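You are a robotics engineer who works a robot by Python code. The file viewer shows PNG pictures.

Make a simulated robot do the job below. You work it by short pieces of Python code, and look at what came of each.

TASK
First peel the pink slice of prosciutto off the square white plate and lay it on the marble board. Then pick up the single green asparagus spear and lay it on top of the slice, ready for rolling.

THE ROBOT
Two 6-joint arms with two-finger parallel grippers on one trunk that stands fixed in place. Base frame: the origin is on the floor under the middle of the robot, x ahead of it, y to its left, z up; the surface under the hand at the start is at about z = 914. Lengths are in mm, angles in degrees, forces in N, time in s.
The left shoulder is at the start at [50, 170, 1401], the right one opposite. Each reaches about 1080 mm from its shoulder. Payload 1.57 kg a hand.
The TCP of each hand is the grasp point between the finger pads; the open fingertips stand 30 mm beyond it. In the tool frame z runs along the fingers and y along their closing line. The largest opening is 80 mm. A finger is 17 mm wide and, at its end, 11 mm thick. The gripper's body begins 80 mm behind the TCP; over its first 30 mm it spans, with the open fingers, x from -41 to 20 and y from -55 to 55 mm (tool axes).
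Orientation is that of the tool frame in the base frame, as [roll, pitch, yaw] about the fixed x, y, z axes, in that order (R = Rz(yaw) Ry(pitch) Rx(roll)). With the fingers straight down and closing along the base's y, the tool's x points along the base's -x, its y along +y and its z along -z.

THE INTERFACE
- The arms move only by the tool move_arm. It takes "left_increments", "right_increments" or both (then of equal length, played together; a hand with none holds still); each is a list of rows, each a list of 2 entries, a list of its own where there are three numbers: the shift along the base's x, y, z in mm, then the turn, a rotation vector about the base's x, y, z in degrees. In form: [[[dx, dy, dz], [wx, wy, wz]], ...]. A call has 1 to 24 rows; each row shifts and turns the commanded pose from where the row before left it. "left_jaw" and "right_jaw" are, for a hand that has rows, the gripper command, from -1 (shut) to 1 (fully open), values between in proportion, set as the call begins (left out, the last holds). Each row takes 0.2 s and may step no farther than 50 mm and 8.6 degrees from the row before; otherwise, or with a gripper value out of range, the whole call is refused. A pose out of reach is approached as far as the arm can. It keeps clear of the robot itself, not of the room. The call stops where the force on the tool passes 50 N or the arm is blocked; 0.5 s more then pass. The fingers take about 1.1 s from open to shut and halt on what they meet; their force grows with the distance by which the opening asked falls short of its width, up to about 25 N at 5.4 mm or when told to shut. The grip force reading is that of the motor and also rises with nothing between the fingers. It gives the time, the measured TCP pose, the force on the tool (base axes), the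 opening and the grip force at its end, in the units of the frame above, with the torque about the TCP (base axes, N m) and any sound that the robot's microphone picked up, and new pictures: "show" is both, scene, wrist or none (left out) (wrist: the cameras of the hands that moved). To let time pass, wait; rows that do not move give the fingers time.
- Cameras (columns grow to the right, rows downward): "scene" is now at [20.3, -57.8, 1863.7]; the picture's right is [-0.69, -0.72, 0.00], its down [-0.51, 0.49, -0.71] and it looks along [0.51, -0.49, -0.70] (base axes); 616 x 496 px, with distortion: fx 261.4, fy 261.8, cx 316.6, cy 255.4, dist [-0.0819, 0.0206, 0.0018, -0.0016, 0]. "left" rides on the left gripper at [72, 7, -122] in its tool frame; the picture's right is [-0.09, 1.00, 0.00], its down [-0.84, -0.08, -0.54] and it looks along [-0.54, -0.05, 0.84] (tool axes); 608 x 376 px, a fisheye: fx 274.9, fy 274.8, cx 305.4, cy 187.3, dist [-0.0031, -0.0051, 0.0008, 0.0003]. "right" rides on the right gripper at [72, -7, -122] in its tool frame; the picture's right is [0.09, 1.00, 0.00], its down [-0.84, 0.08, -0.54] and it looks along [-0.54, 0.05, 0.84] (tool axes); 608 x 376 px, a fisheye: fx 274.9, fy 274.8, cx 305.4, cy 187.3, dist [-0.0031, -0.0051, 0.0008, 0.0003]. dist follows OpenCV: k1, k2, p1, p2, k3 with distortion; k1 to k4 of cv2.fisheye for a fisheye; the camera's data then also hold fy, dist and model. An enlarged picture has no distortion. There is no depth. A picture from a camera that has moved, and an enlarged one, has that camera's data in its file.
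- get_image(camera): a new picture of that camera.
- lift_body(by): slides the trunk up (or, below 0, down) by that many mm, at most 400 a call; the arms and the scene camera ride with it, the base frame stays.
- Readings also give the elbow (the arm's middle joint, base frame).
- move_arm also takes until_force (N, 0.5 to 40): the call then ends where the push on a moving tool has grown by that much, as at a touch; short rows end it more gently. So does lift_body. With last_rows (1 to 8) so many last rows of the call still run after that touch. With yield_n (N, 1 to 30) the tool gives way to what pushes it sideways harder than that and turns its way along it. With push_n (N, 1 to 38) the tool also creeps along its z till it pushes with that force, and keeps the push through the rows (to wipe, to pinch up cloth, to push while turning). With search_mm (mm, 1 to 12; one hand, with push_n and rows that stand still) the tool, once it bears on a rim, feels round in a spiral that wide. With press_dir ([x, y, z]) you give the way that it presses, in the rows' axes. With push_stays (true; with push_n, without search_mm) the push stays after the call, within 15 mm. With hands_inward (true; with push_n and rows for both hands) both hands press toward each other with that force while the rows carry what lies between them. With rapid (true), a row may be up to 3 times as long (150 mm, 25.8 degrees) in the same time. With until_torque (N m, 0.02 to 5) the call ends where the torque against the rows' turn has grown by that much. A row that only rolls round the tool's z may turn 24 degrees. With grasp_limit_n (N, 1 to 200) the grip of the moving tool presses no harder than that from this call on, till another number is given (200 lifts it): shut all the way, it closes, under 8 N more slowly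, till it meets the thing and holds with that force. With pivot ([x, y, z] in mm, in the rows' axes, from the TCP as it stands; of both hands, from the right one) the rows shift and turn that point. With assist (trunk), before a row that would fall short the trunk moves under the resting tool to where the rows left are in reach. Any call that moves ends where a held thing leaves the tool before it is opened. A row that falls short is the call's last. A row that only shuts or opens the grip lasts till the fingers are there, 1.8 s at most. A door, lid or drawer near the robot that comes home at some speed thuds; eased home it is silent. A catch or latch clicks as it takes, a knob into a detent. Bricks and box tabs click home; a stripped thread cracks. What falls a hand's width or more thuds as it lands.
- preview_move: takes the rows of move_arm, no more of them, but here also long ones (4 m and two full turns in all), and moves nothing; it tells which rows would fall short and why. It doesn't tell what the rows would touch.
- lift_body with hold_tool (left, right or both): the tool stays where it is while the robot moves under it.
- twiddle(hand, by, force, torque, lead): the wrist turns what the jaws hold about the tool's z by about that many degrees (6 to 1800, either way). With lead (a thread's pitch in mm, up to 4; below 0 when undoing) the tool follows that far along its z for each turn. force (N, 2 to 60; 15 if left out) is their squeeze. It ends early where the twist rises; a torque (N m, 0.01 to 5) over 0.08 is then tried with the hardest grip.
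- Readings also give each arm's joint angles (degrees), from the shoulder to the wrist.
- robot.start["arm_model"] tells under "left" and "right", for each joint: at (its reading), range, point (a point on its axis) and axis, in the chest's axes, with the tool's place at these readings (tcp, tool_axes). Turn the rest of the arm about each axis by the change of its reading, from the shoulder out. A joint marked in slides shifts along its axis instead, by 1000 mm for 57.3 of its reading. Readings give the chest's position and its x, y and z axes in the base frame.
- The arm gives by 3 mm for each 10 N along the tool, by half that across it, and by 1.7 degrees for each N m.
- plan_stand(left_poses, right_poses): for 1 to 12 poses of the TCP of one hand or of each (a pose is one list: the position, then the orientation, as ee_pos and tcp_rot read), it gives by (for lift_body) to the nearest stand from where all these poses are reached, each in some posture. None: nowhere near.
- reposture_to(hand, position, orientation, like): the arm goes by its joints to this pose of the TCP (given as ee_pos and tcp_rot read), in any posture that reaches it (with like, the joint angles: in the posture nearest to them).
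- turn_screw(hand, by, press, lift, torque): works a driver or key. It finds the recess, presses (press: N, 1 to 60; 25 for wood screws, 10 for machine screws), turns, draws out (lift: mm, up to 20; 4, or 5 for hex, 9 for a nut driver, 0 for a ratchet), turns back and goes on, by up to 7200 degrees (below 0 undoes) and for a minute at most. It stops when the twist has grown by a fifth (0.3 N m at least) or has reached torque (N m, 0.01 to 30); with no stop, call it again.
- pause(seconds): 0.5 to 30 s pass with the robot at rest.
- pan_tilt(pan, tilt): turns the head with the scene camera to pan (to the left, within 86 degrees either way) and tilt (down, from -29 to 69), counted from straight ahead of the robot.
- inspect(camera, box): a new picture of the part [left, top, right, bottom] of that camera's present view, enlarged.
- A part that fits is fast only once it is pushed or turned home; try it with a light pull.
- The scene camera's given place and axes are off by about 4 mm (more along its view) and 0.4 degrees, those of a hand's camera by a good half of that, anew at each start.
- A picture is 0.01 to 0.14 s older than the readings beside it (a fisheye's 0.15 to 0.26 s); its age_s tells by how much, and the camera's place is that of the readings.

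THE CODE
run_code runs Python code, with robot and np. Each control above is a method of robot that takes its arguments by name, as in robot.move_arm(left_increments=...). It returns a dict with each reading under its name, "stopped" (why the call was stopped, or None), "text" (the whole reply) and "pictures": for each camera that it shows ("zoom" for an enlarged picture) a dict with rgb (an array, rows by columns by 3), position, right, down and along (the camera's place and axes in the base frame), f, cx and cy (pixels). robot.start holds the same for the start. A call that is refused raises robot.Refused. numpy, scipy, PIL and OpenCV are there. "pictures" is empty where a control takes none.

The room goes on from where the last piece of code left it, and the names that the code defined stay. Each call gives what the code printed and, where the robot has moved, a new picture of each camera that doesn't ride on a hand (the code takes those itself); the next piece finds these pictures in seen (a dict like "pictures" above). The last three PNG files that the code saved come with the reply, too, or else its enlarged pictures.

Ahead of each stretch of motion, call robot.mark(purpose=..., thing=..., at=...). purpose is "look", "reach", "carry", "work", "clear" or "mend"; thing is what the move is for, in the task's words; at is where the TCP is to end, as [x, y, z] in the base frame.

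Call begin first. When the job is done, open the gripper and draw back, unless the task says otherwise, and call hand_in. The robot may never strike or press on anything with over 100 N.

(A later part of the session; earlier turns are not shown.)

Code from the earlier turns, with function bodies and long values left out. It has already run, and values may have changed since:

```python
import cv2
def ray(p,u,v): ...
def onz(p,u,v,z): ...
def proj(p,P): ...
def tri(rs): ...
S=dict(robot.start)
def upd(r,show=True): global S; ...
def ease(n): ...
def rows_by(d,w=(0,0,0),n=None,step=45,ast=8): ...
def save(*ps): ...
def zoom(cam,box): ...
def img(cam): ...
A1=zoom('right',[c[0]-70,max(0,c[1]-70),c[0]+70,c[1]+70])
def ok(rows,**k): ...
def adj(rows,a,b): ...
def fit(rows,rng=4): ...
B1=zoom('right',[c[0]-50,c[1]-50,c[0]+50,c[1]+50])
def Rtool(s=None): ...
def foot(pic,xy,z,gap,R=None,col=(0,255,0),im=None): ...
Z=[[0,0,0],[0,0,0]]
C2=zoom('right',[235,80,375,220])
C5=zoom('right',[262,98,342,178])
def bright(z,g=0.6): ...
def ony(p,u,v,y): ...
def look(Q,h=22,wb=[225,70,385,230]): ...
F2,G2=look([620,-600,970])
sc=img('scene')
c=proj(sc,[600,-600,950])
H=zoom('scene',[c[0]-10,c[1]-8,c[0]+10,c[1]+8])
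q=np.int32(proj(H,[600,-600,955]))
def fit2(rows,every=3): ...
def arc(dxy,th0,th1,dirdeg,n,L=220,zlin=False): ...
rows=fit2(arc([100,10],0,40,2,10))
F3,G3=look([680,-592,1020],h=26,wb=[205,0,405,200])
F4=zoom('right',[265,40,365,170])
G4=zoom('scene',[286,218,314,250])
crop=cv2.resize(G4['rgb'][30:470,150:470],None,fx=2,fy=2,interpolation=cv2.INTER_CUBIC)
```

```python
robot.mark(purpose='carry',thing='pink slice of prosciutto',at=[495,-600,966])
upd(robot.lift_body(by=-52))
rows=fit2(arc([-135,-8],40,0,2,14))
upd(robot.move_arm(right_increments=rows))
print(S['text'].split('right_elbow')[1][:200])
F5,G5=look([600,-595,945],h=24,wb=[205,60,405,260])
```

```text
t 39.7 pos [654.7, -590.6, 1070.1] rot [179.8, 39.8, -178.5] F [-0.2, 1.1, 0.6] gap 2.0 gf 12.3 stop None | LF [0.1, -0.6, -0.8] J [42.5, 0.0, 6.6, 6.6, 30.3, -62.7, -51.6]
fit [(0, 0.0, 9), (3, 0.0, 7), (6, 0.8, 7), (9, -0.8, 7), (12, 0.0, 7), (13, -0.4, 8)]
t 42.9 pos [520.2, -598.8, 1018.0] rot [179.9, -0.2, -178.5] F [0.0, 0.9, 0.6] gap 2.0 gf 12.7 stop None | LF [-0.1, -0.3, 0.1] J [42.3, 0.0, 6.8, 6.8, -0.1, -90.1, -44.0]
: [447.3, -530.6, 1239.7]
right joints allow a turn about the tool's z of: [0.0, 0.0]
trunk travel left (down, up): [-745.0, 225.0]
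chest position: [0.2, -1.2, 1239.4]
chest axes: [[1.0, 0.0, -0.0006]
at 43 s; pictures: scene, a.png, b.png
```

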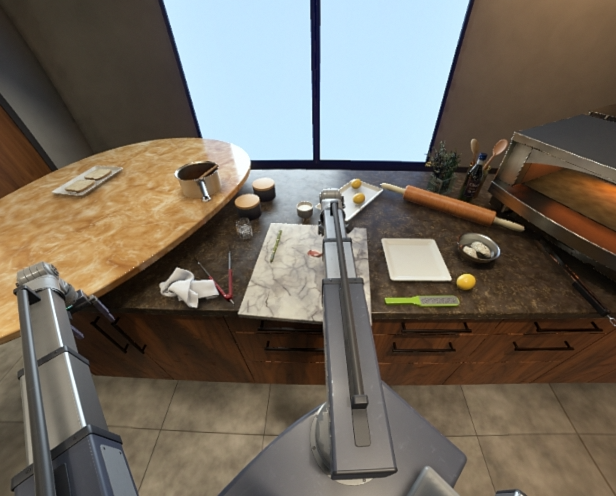

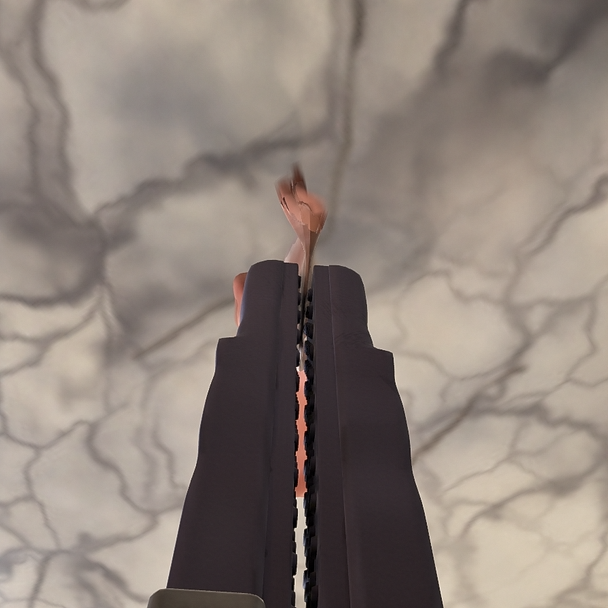

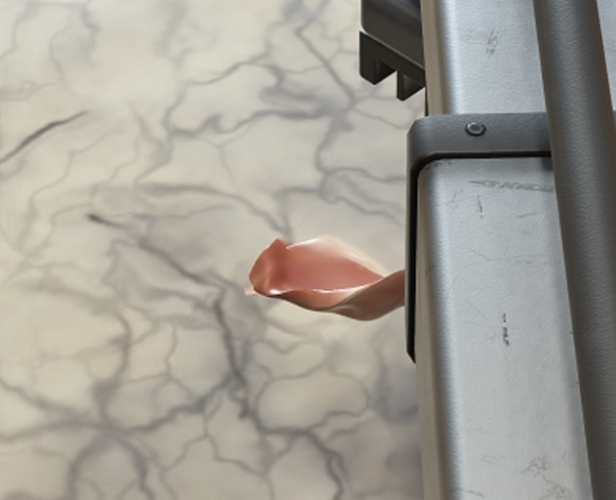

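```python
def scrop(Q,h=130,k=3):
    sc=img('scene');c=proj(sc,Q)
    H=zoom('scene',[c[0]-10,c[1]-8,c[0]+10,c[1]+8])
    q=np.int32(proj(H,Q));x0=max(0,q[0]-h);y0=max(0,q[1]-h)
    o=dict(H);o['rgb']=cv2.resize(H['rgb'][y0:q[1]+h,x0:q[0]+h],None,fx=k,fy=k,interpolation=cv2.INTER_CUBIC)
    o['f']=H['f']*k;o['cx']=(H['cx']-x0+.5)*k-.5;o['cy']=(H['cy']-y0+.5)*k-.5
    return o
H5=scrop([590,-595,945]);save(H5)
print([onz(G5,*uv,934) for uv in [(246,293),(325,235),(388,272),(362,320),(278,240)]])
```

```text
[array([ 610.2, -568.3,  934. ]), array([ 612.8, -614.5,  934. ]), array([ 579.4, -617.9,  934. ]), array([ 567. , -591.3,  934. ]), array([ 624. , -598.6,  934. ])]
at 43 s; pictures: a.png
```

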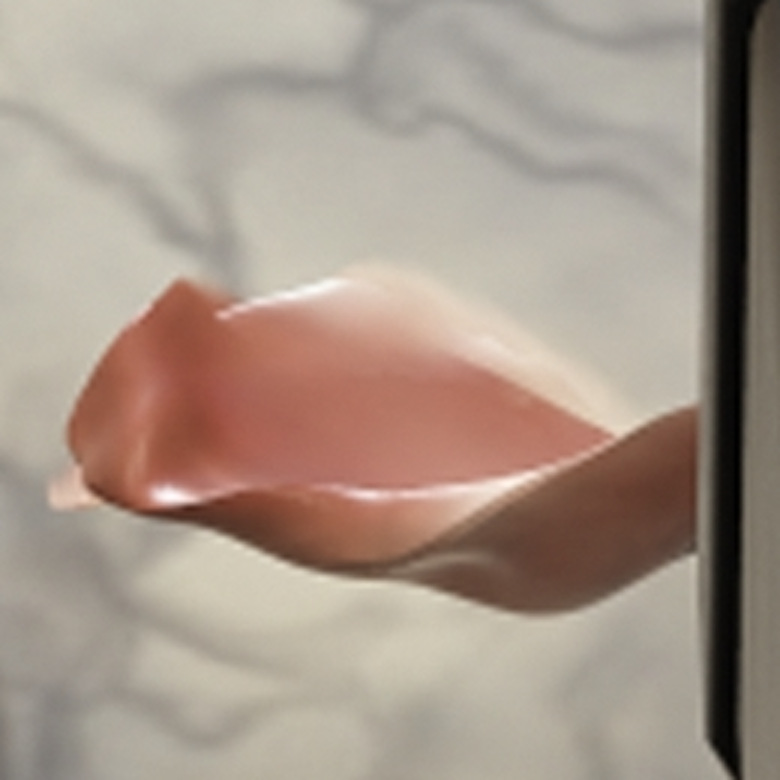

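```python
robot.mark(purpose='carry',thing='pink slice of prosciutto',at=[480,-604,972])
upd(robot.lift_body(by=-28))
upd(robot.move_arm(right_increments=fit2(rows_by([-42,-5,0],n=5))))
upd(robot.lift_body(by=971-S['right_ee_pos'][2]))
F6=zoom('right',[205,60,405,260]);H6=scrop([560,-595,940])
save(F6,H6)
```

```text
t 44.1 pos [521.0, -599.5, 990.1] rot [179.8, -0.2, -178.5] F [-0.1, 0.3, 0.0] gap 2.0 gf 12.5 stop None | LF [-0.3, 0.5, 0.5] J [42.3, 0.0, 6.7, 6.7, 0.0, -90.1, -44.0]
fit [(0, 0.0, 7), (3, 0.0, 7), (4, 0.8, 7)]
t 45.5 pos [477.5, -603.1, 989.2] rot [179.9, -0.2, -178.5] F [-0.8, -0.4, 0.5] gap 2.0 gf 13.3 stop None | LF [0.1, -0.3, -0.4] J [45.4, 0.0, 6.0, 6.0, 0.0, -90.0, -47.0]
t 46.4 pos [476.5, -603.6, 970.9] rot [179.9, -0.2, -178.5] F [0.0, 1.1, 0.2] gap 2.0 gf 12.4 stop None | LF [0.3, 0.1, -0.7] J [45.4, 0.0, 6.0, 6.0, 0.0, -90.1, -47.0]
at 46 s; pictures: scene, a.png, b.png
```

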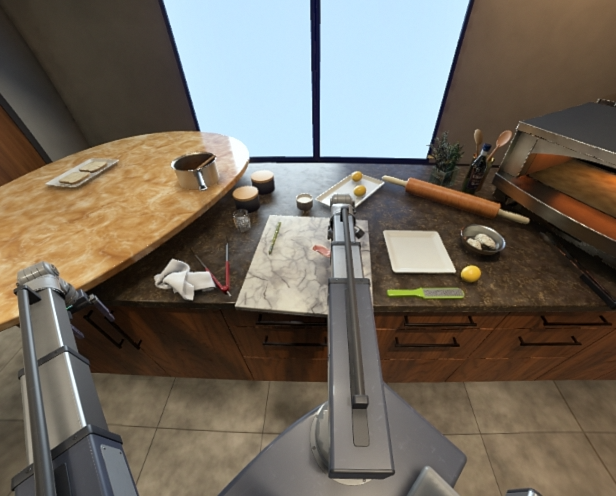

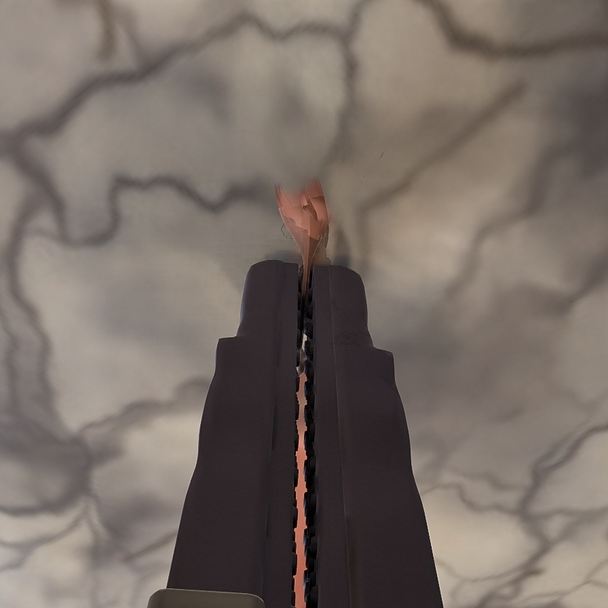

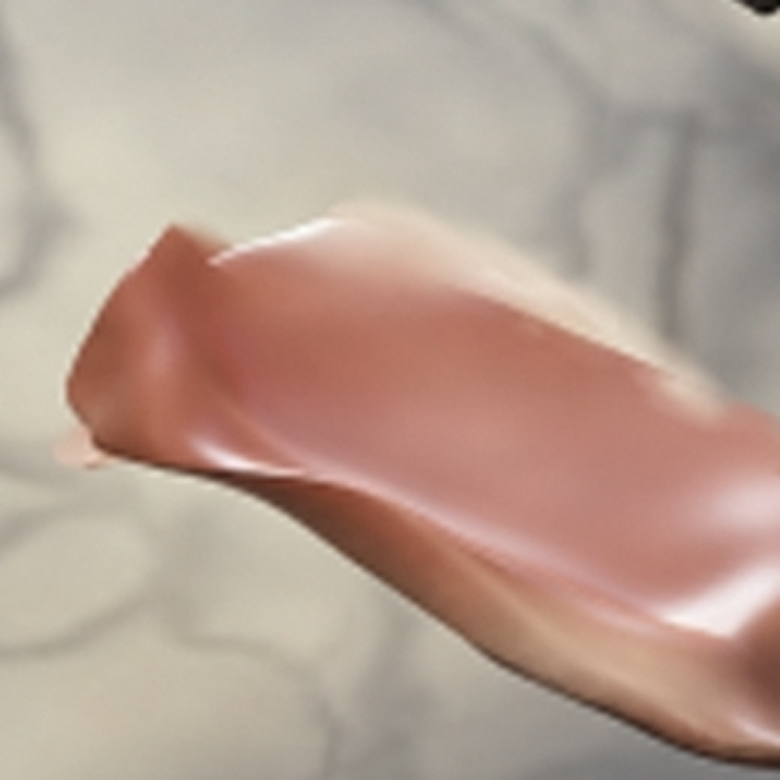

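```python
robot.mark(purpose='clear',thing='pink slice of prosciutto',at=[477,-604,1030])
upd(robot.move_arm(right_increments=[Z],right_jaw=0.25))
F7=zoom('right',[195,70,415,290])
upd(robot.lift_body(by=60))
F8=zoom('right',[215,60,395,240]);H8=scrop([560,-595,940],h=170,k=2)
save(F7,F8,H8)
```

```text
t 47.6 pos [476.8, -603.3, 971.9] rot [179.8, -0.3, -178.5] F [0.3, 0.3, -0.1] gap 49.6 gf 0.1 stop None | LF [0.0, -0.2, 0.5] J [45.3, 0.0, 6.0, 6.0, 0.0, -90.2, -47.0]
t 48.9 pos [478.2, -604.1, 1033.2] rot [179.8, -0.3, -178.5] F [-0.5, -0.3, 0.1] gap 49.6 gf 0.0 stop None | LF [0.6, -0.3, 0.2] J [45.4, 0.0, 6.0, 6.0, 0.0, -90.1, -47.0]
at 49 s; pictures: scene, a.png, b.png, c.png
```

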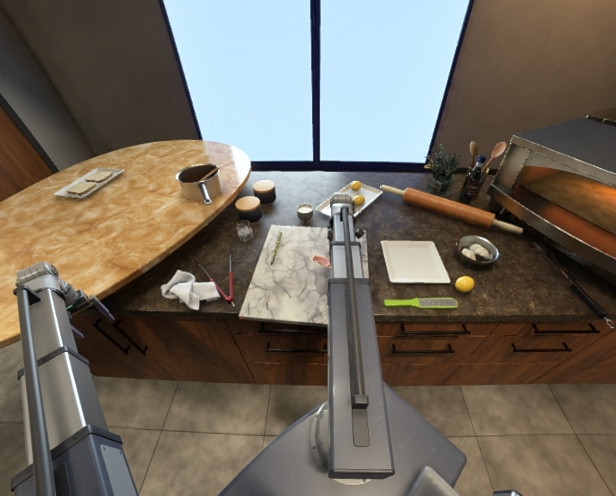

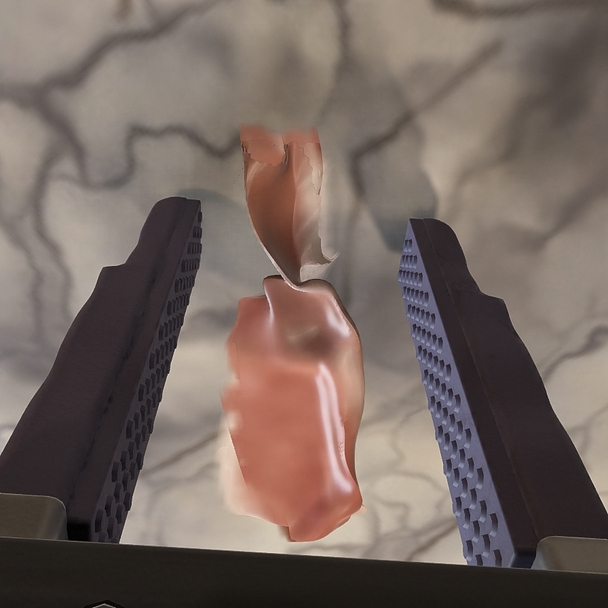

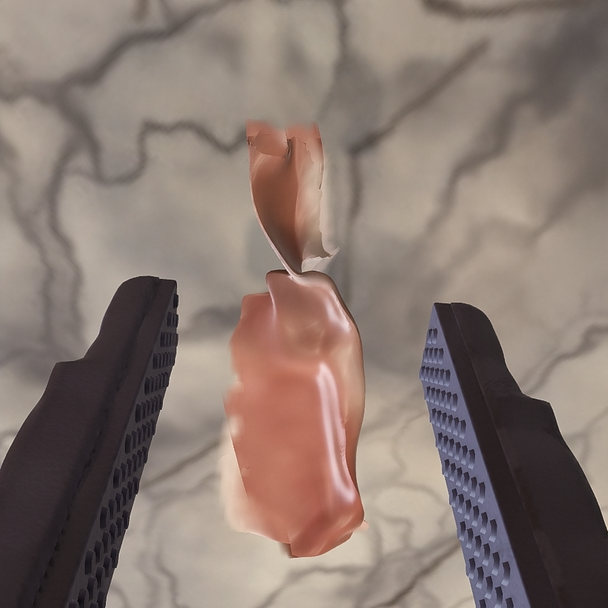

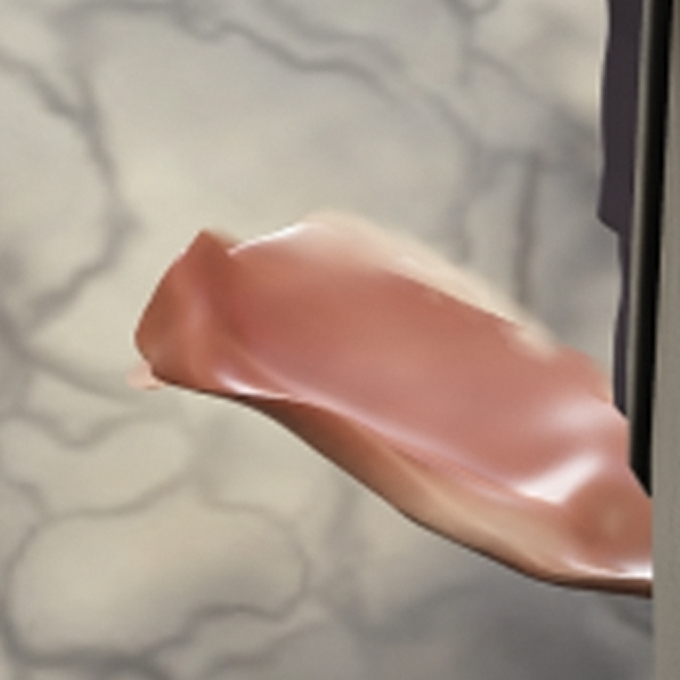

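```python
for nm,a,b in [('near L',(241,125),(247,121)),('near R',(318,128),(319,124)),('fat tip',(340,254),(341,247)),('neck',(297,283),(297,274)),('ear',(264,279),(267,273)),('corner',(241,299),(244,295)),('far tip',(291,541),(293,557)),('far R',(364,508),(367,525)),('fat far',(230,512),(235,530)),('notch',(240,384),(242,384)),('shoulder',(328,283),(328,276))]:
    print(nm,tri([ray(F7,*a),ray(F8,*b)])[0],onz(F8,*b,934))
F9=zoom('right',[262,85,342,185]);F10=zoom('right',[262,135,342,235])
save(bright(F9,.85),bright(F10,.85))
```

```text
near L [ 451.3 -621.6  943.8] [ 453.6 -621.4  934. ]
near R [ 451.4 -604.1  938. ] [ 452.1 -603.3  934. ]
fat tip [ 480.5 -594.6  942.9] [ 483.5 -593.1  934. ]
neck [ 486.9 -605.1  948.7] [ 492.7 -604.2  934. ]
ear [ 489.4 -613.1  944. ] [ 493.4 -612.5  934. ]
corner [ 497.4 -618.6  941.7] [ 500.7 -618.4  934. ]
far tip [ 587.1 -595.2  944.4] [ 596.  -593.6  934. ]
far R [ 577.6 -571.4  935.9] [ 579.  -570.3  934. ]
fat far [ 583.2 -615.8  937.8] [ 586.4 -614.5  934. ]
notch [ 524.6 -617.   942.8] [ 529.6 -616.6  934. ]
shoulder [ 488.2 -596.9  944.6] [ 492.2 -595.5  934. ]
at 49 s; pictures: a.png, b.png
```

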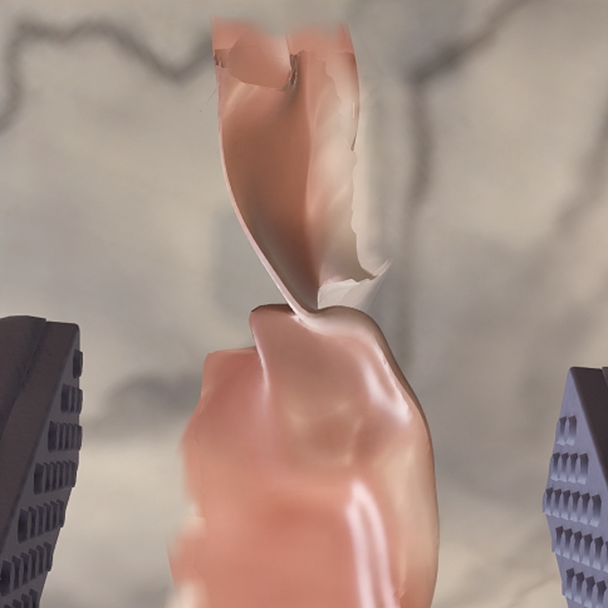

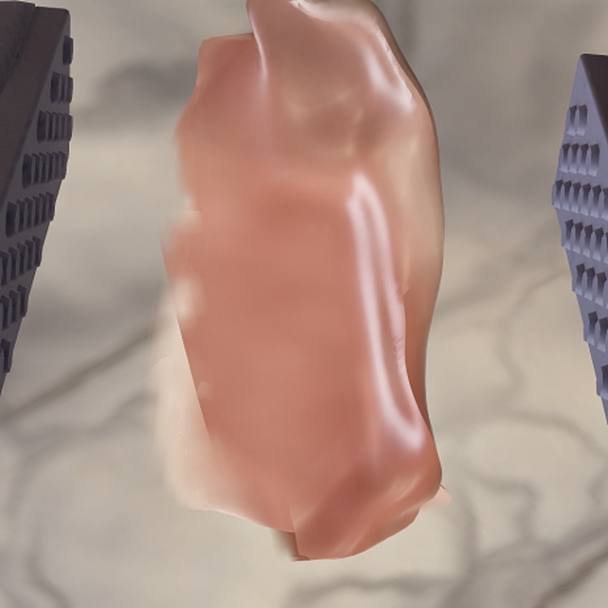

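```python
def ortho(pic,C,ang,z,w=130,l=220,k=4):
    a=np.radians(ang);u=np.array([np.cos(a),np.sin(a),0]);v=np.array([-np.sin(a),np.cos(a),0])
    jj,ii=np.meshgrid(np.arange(w*k),np.arange(l*k))
    P=np.array([C[0],C[1],z])+(ii[...,None]/k-l/2)*u+(jj[...,None]/k-w/2)*v
    q=P-np.array(pic['position']);c=np.stack([q@pic['right'],q@pic['down'],q@pic['along']],-1)
    f=pic['f'];fy=pic.get('fy',f)
    if pic.get('model')=='fisheye':
        K=np.array([[f,0,pic['cx']],[0,fy,pic['cy']],[0,0,1.]])
        m=cv2.fisheye.projectPoints(c.reshape(-1,1,3),np.zeros(3),np.zeros(3),K,np.array(pic['dist'],float))[0].reshape(l*k,w*k,2)
    else: m=np.stack([f*c[...,0]/c[...,2]+pic['cx'],fy*c[...,1]/c[...,2]+pic['cy']],-1)
    o=cv2.remap(pic['rgb'],m[...,0].astype('f4'),m[...,1].astype('f4'),cv2.INTER_CUBIC)
    for i in range(-200,201,20):
        for j in range(-200,201,20):
            cv2.circle(o,(int((j+w/2)*k),int((i+l/2)*k)),3 if i==j==0 else 1,(0,0,255),-1)
    return o
save(np.hstack([ortho(A1,[288,-888],-46,919),ortho(F8,[520,-600],0,940)]))
```

```text
at 49 s; pictures: a.png
```

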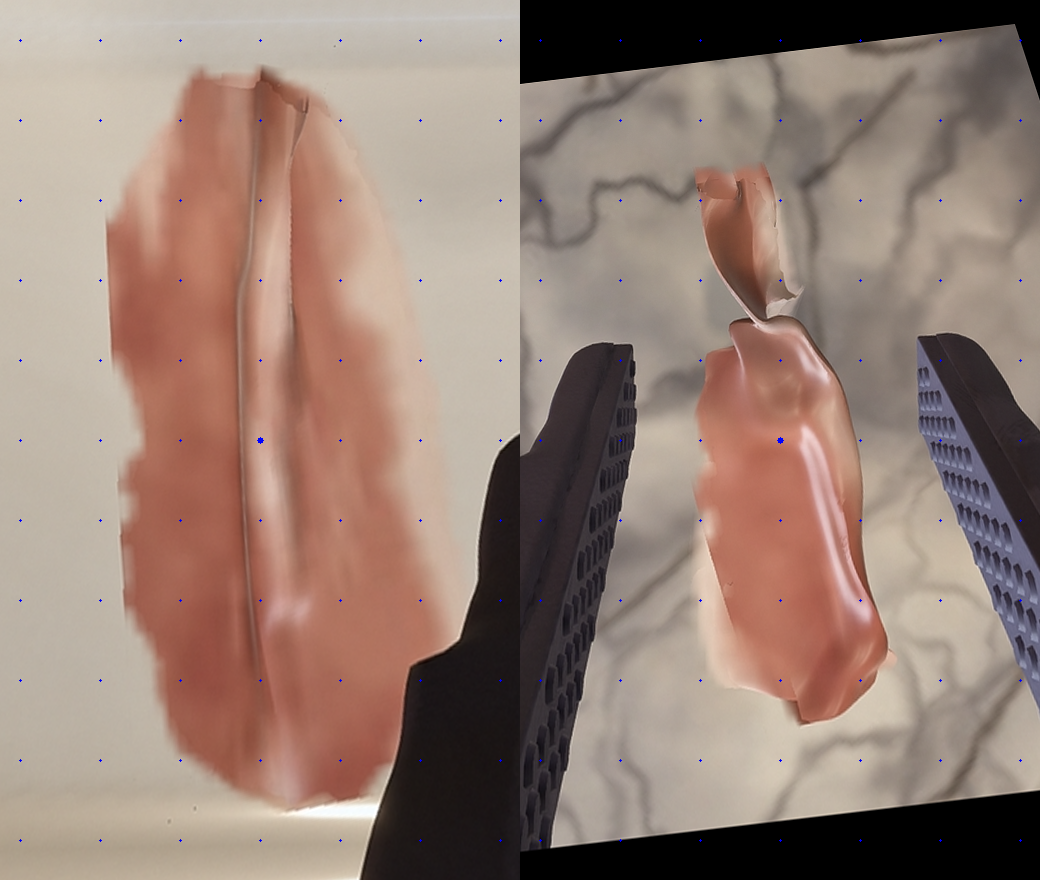

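```python
print(tri([ray(H8,205,232),ray(F8,293,557),ray(F7,291,541)]),tri([ray(H8,128,380),ray(F8,367,525)]),tri([ray(H8,330,210),ray(F8,235,530)]))
robot.mark(purpose='mend',thing='pink slice of prosciutto',at=[531,-610,966])
p=np.array(S['right_ee_pos'])
upd(robot.move_arm(right_increments=fit2(rows_by([531-p[0],-610-p[1],0],[0,0,97-181.5],n=15),every=5),right_jaw=36/40-1))
print(S['text'].split('right_elbow')[1][:200])
def wz(Q,h):
    c=proj(img('right'),Q);return zoom('right',[c[0]-h,max(0,c[1]-h),c[0]+h,c[1]+h])
J1=wz([522,-600,940],95);J2=wz([565,-600,940],48);J3=wz([485,-605,940],48)
save(J1,J2,J3)
```

```text
(array([ 589.1, -594.9,  942.1]), [0.37658262114666324, 0.6587809997297436, 0.9196922616644306]) (array([ 579.3, -570.3,  934.3]), [0.48379273685701063, 0.48379273685706675]) (array([ 582.7, -614.4,  937.9]), [0.3618322717766535, 0.36183227177677324])
fit [(0, -0.4, 8), (5, 0.8, 7), (10, 0.4, 6), (14, -1.5, 7)]
t 52.2 pos [530.5, -609.9, 1031.8] rot [180.0, -0.2, 97.0] F [0.6, 0.3, -0.5] gap 35.7 gf 0.0 stop None | LF [-0.2, 0.0, 0.7] J [42.5, 0.0, 7.2, 7.2, 0.2, -90.1, 40.4]
: [458.6, -542.8, 1254.0]
right joints allow a turn about the tool's z of: [130.0, -210.0]
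trunk travel left (down, up): [-758.0, 212.0]
chest position: [0.5, -1.3, 1252.4]
chest axes: [[1.0, 0.0, -0.
at 52 s; pictures: scene, a.png, b.png, c.png
```

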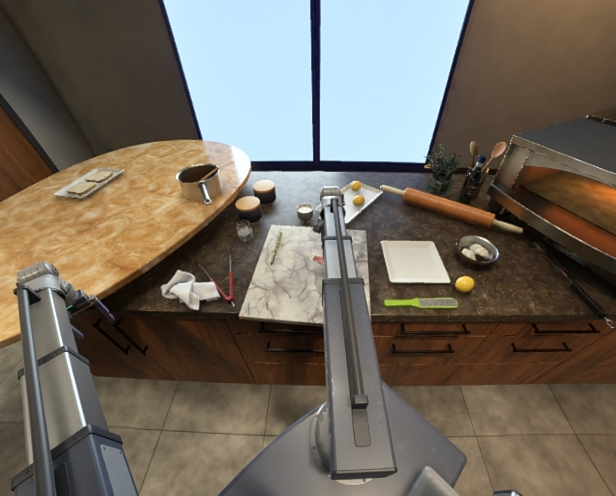

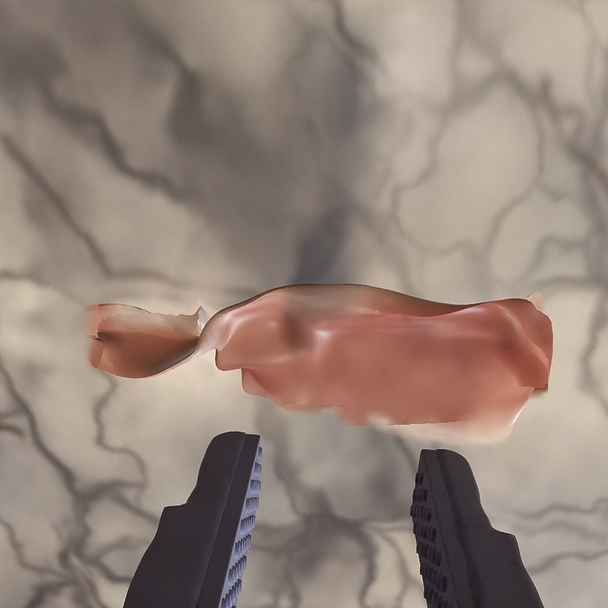

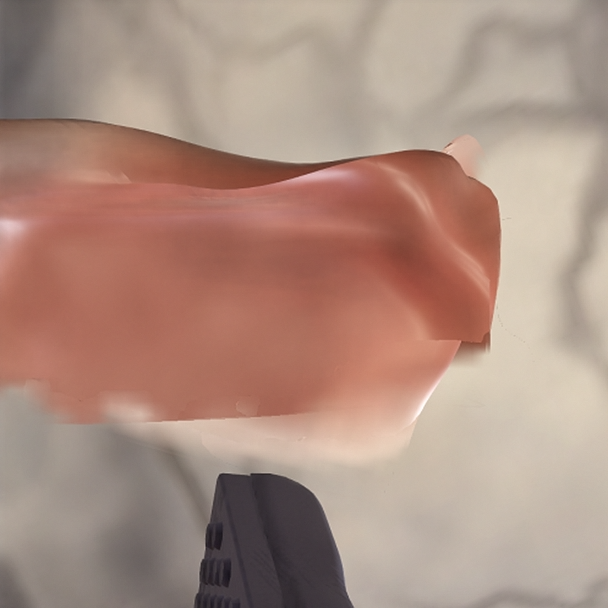

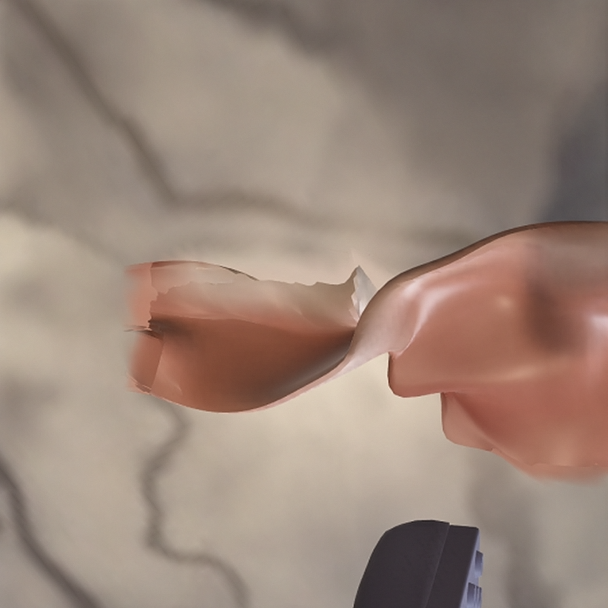

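```python
print('corner',tri([ray(J1,242,369),ray(F8,244,295),ray(F7,241,299)]))
print('ear',tri([ray(J1,217,368),ray(F8,267,273),ray(F7,264,279)]))
print('mark',tri([ray(J2,241,411),ray(F10,201,386)]))
print('far tip',tri([ray(J2,490,345),ray(F10,297,559)]))
print('vein',tri([ray(J1,163,191),ray(F8,486,42),ray(F7,499,42)]))
save(foot(J1,S['right_ee_pos'],938,35.7))
```

```text
corner (array([ 502.6, -617.2,  929.2]), [4.231825384271385, 1.3445332158513517, 3.018076666707331])
ear (array([ 493.8, -612.9,  934.6]), [0.2952976209405925, 0.7411113816109697, 0.9586460065759612])
mark (array([ 562.8, -614.5,  932.7]), [0.8374117803067019, 0.8374117803066189])
far tip (array([ 593.4, -595.3,  938.2]), [1.051563015933129, 1.0515630159330653])
vein (array([ 444.2, -560.2,  880.1]), [23.707801234781186, 11.978377376787885, 11.96615545740213])
at 52 s; pictures: a.png
```

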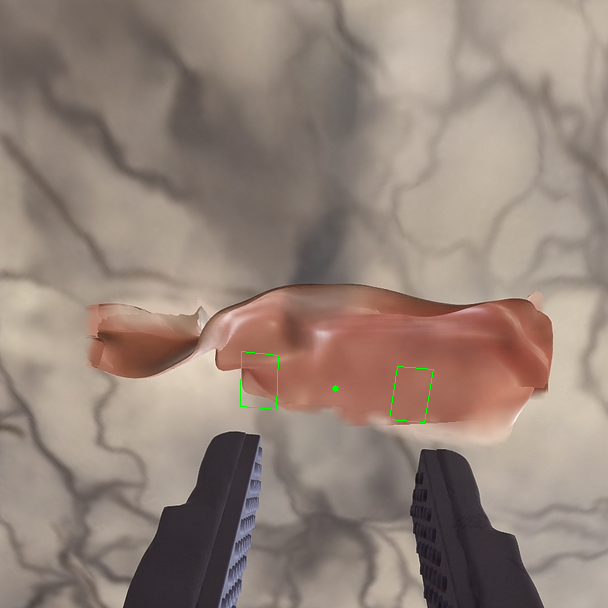

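```python
robot.mark(purpose='mend',thing='pink slice of prosciutto',at=[535,-650,964])
upd(robot.lift_body(by=970-S['right_ee_pos'][2]))
upd(robot.lift_body(by=-10,until_force=3))
K0=wz([525,-600,936],125)
save(K0)
```

```text
t 53.5 pos [531.2, -610.0, 971.1] rot [179.9, -0.2, 97.2] F [-0.3, -0.4, 0.2] gap 35.7 gf 0.1 stop None | LF [0.3, -0.1, 0.4] J [42.5, 0.0, 7.2, 7.2, 0.3, -90.0, 40.3]
t 54.7 pos [529.4, -608.4, 965.8] rot [180.0, -0.2, 97.3] F [0.5, 0.6, 7.7] gap 35.3 gf 0.0 stop the force on the tool changed by as much as was asked; the commanded pose is now the measured one | LF [0.0, -0.1, -0.3] J [42.5, 0.0, 7.2, 7.2, 0.2, -90.2, 40.3]
at 55 s; pictures: scene, a.png
```

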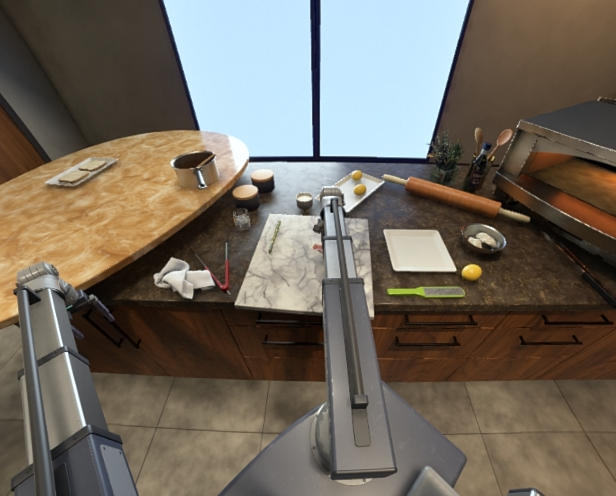

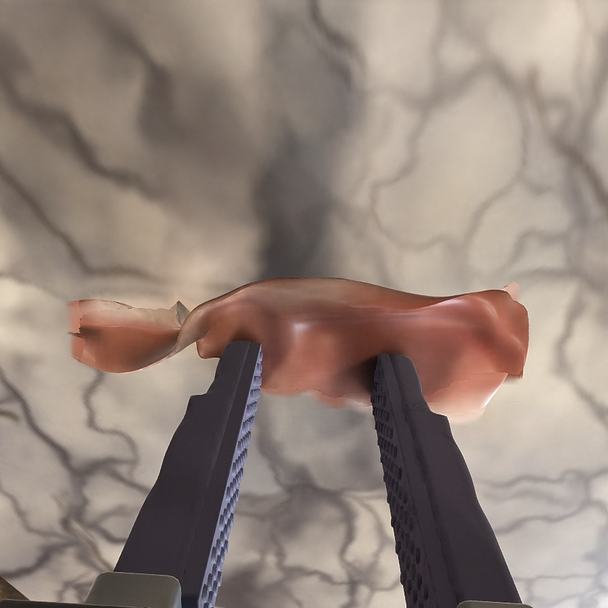

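```python
upd(robot.move_arm(right_increments=fit2(rows_by([4,-35,0],n=6))))
print(S['right_ft_torque'])
K1=wz([529,-630,936],125)
save(K1,np.hstack([ortho(K0,[520,-615],0,936),ortho(K1,[520,-615],0,936)]))
```

```text
fit [(0, 0.0, 7), (3, 0.0, 7), (5, 0.8, 7)]
t 56.1 pos [534.8, -643.9, 966.9] rot [-180.0, -0.4, 97.2] F [-0.2, 1.0, 6.4] gap 35.4 gf 0.1 stop None | LF [0.6, 0.5, -0.6] J [44.5, 0.0, 8.0, 8.0, 0.3, -90.3, 38.3]
[0.06, 0.07, 0.0]
at 56 s; pictures: scene, a.png, b.png
```

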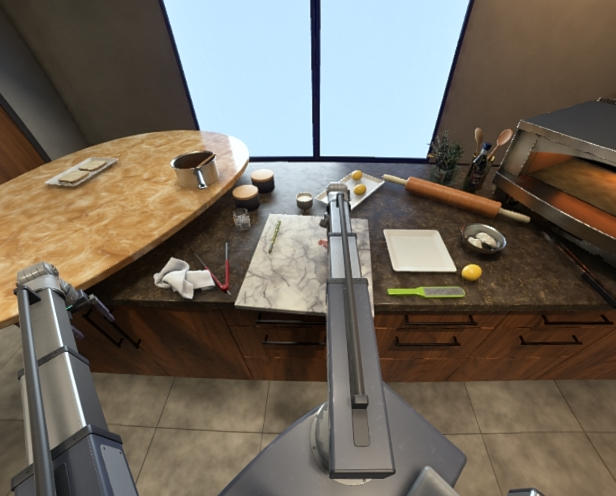

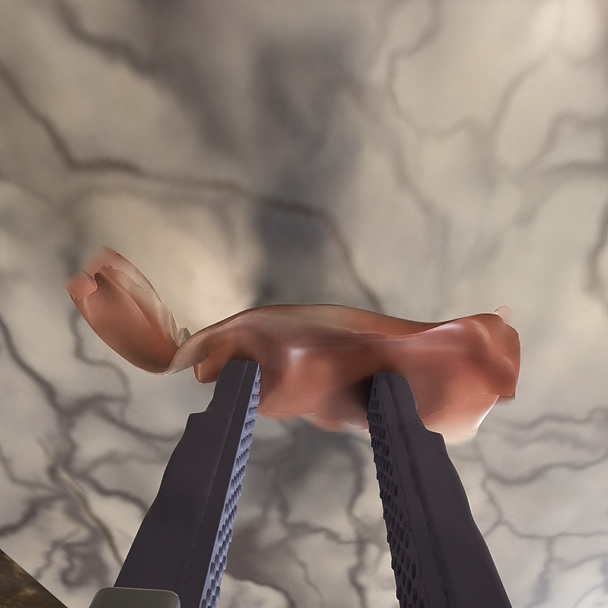

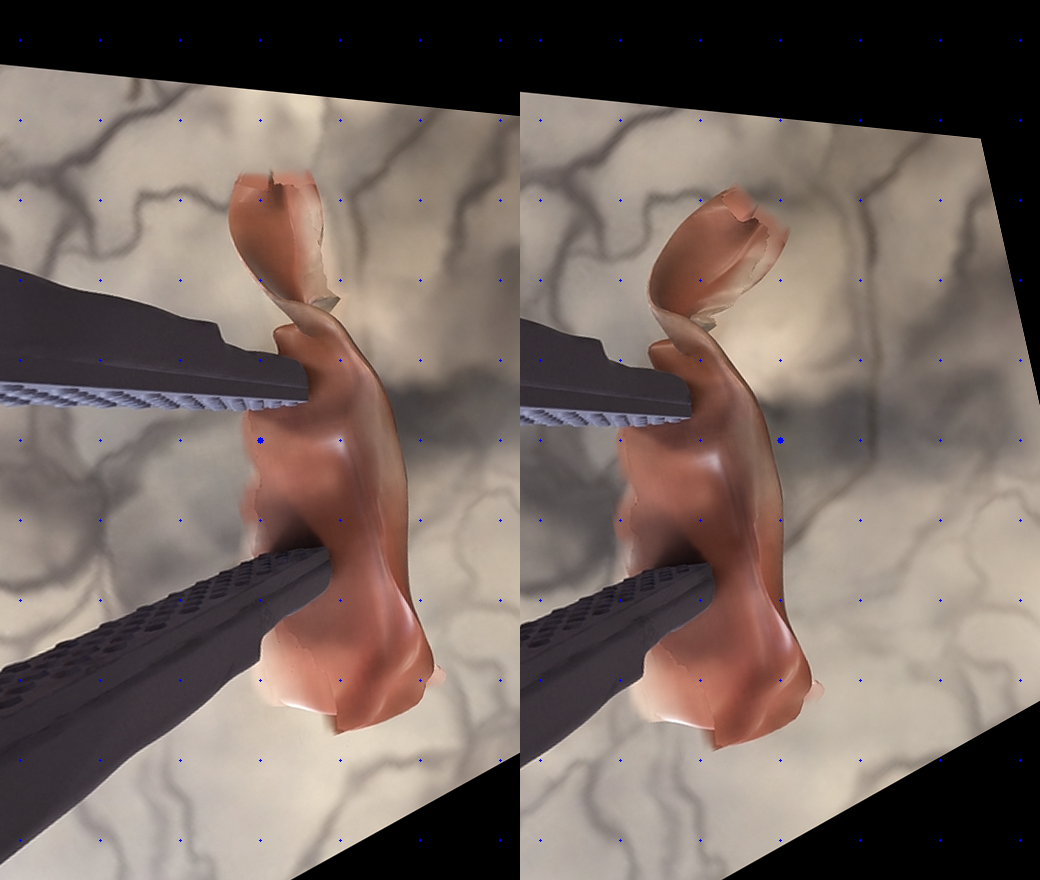

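```python
robot.mark(purpose='mend',thing='pink slice of prosciutto',at=[587,-649,965])
upd(robot.lift_body(by=26))
p=np.array(S['right_ee_pos'])
K2=wz([570,-635,936],50)
upd(robot.move_arm(right_increments=fit2(rows_by([586-p[0],-649-p[1],0],[0,0,33-97.2],n=12),every=4),right_jaw=24/40-1))
K3=wz([560,-630,936],100);K4=wz([582,-638,936],42)
save(K2,K3,K4)
```

```text
t 57.1 pos [535.6, -645.2, 990.7] rot [179.8, -0.1, 97.2] F [0.5, -0.1, 0.4] gap 35.4 gf 0.1 stop None | LF [0.1, 0.3, 0.0] J [44.5, 0.0, 8.0, 8.0, 0.3, -90.0, 38.2]
fit [(0, -0.4, 8), (4, 1.1, 6), (8, -0.4, 6), (11, -0.4, 8)]
t 59.9 pos [584.7, -648.5, 991.3] rot [179.9, -0.1, 33.1] F [-0.6, 0.4, 0.2] gap 24.5 gf 0.1 stop None | LF [-0.4, 0.2, 1.0] J [41.9, 0.0, 9.0, 9.0, 0.0, -89.8, 105.1]
at 60 s; pictures: scene, a.png, b.png, c.png
```

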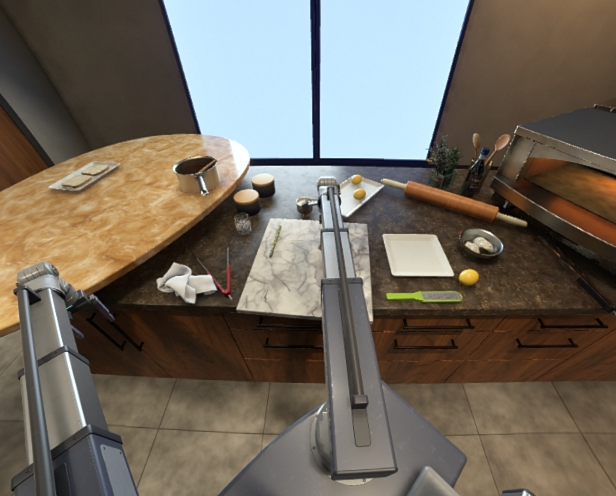

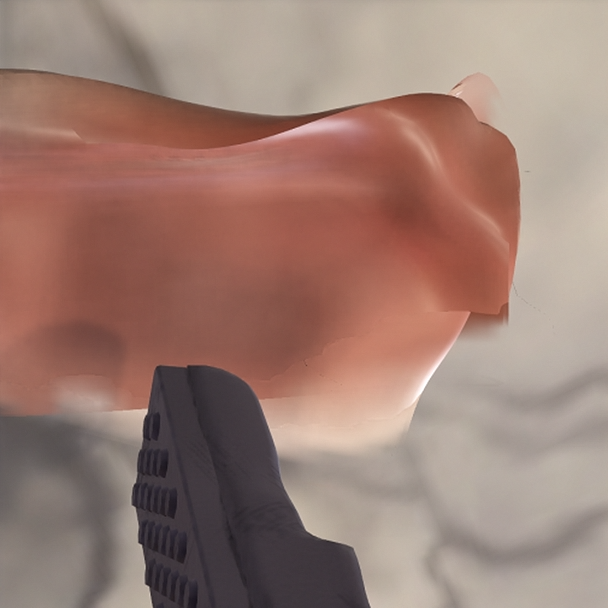

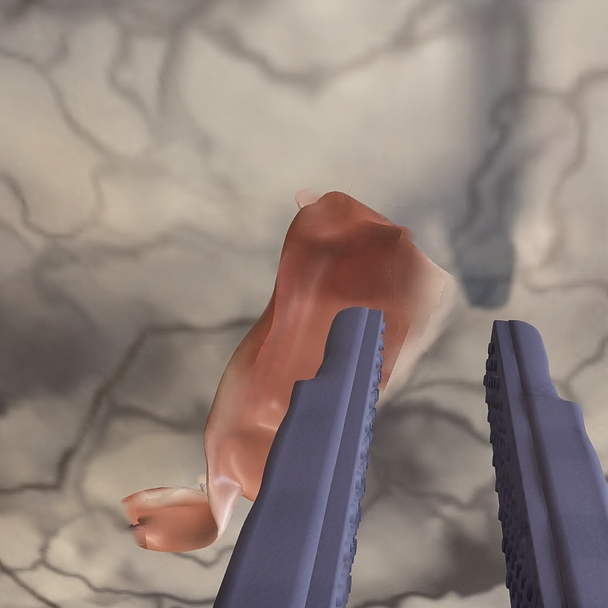

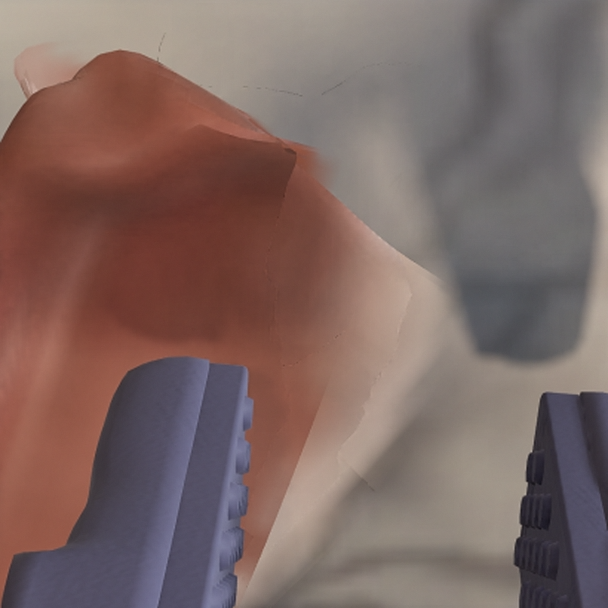

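```python
def enh(p,g=12):
    a=cv2.cvtColor(p['rgb'],cv2.COLOR_RGB2GRAY).astype('f4')
    h=cv2.GaussianBlur(a,(0,0),0.8)-cv2.GaussianBlur(a,(0,0),4)
    return np.clip(128+g*h,0,255).astype('u1')
save(np.hstack([enh(B1,25),enh(A1,25)]),np.hstack([enh(C2,25),enh(C5,25)]),np.hstack([enh(K3,20),enh(K4,25)]))
```

```text
at 60 s; pictures: a.png, b.png, c.png
```

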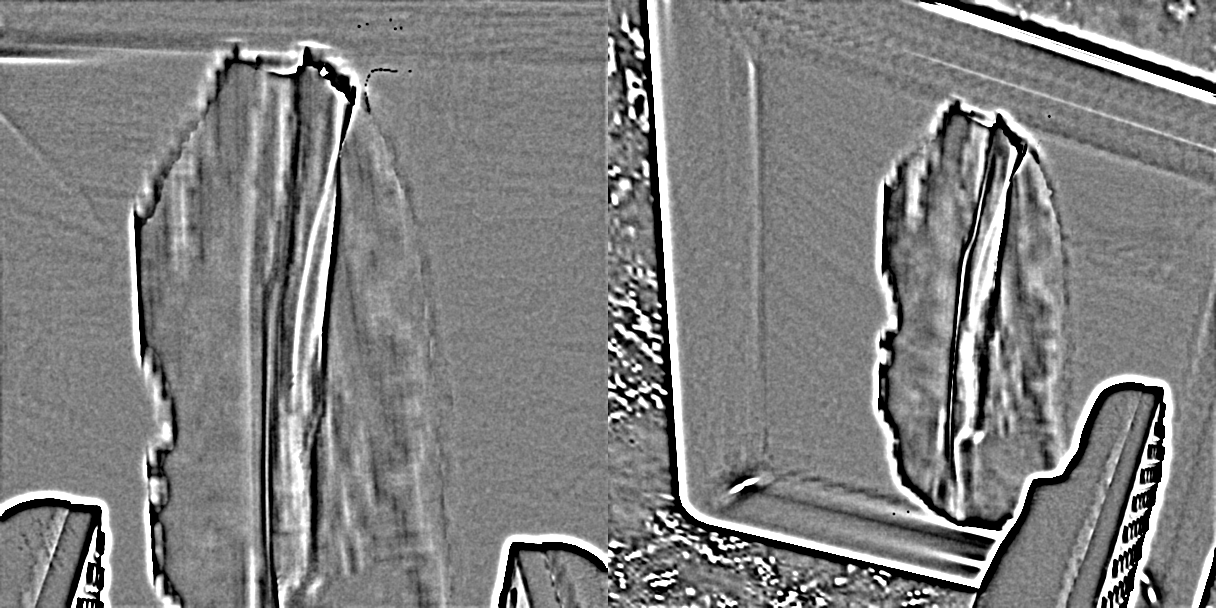

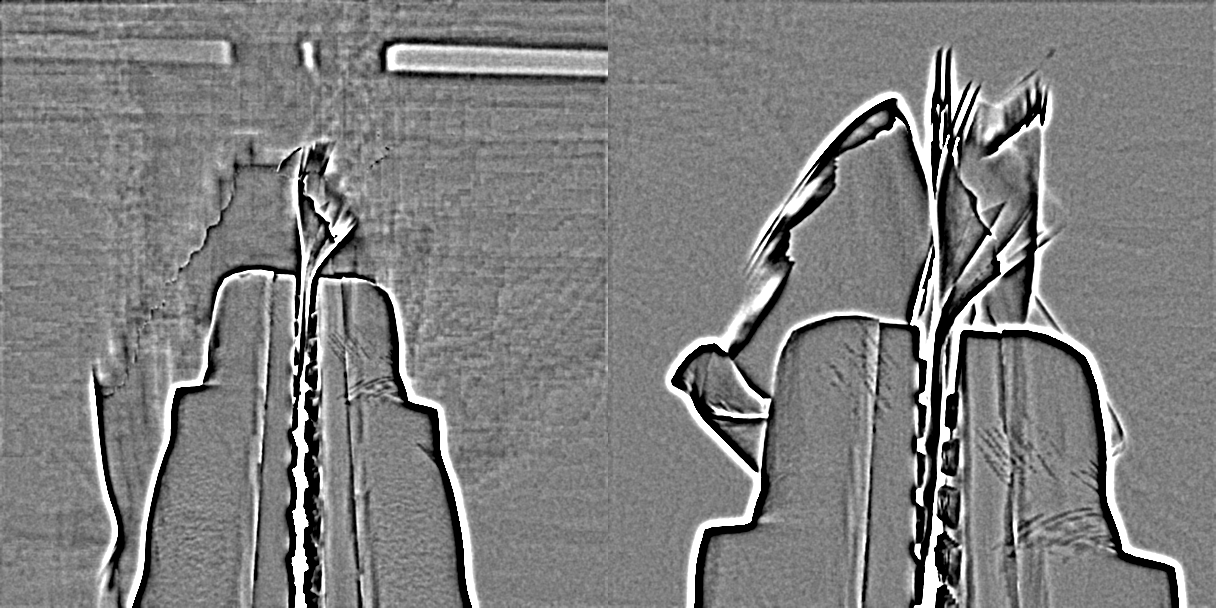

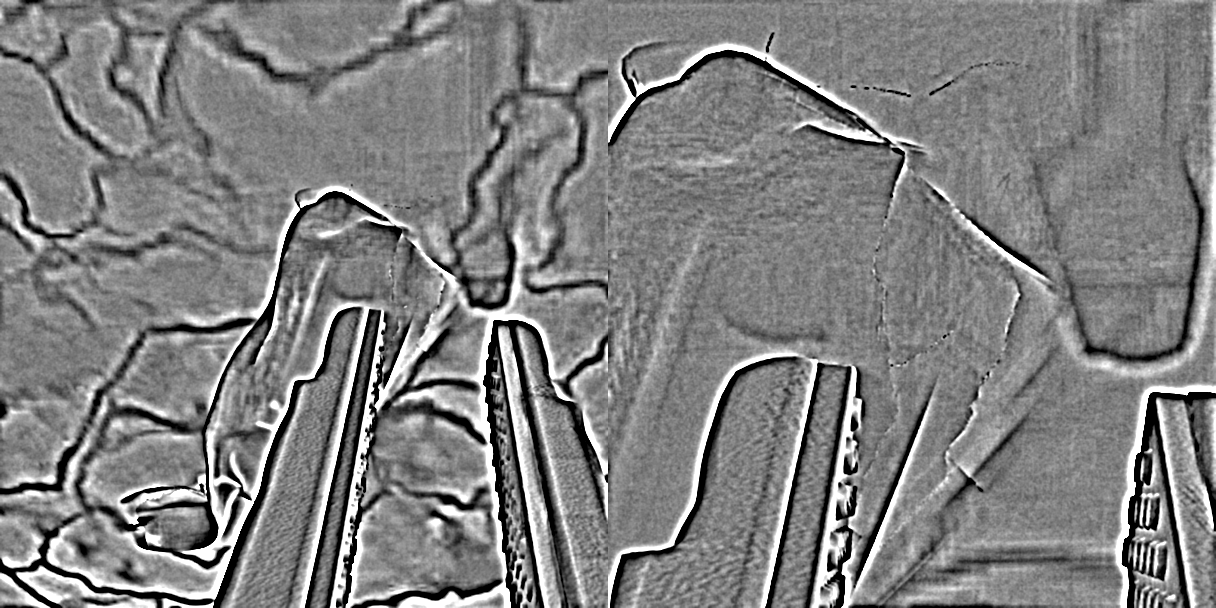

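```python
o1=ortho(K2,[575,-640],0,935,w=60,l=80,k=10);o2=ortho(K4,[575,-640],0,935,w=60,l=80,k=10)
save(np.hstack([o1,o2]),np.hstack([enh({'rgb':o1},20),enh({'rgb':o2},20)]))
print('fat cutoff corner',tri([ray(K2,420,398),ray(K4,410,288)]))
print('top corner',tri([ray(K2,507,314),ray(K4,296,151)]))
print('ragged',tri([ray(K2,305,362),ray(K4,283,365)]))
print('tip',tri([ray(K2,455,88),ray(K4,25,92)]))
```

```text
fat cutoff corner (array([ 590.5, -642.5,  933.5]), [1.7117324496663398, 1.71173244966639])
top corner (array([ 595.1, -626.4,  937.9]), [0.06265671926993684, 0.06265671926988396])
ragged (array([ 575. , -639.5,  932.2]), [0.13059651805337127, 0.13059651805328015])
tip (array([ 581.4, -603.8,  930.4]), [0.12507821719897308, 0.12507821719879153])
at 60 s; pictures: a.png, b.png
```

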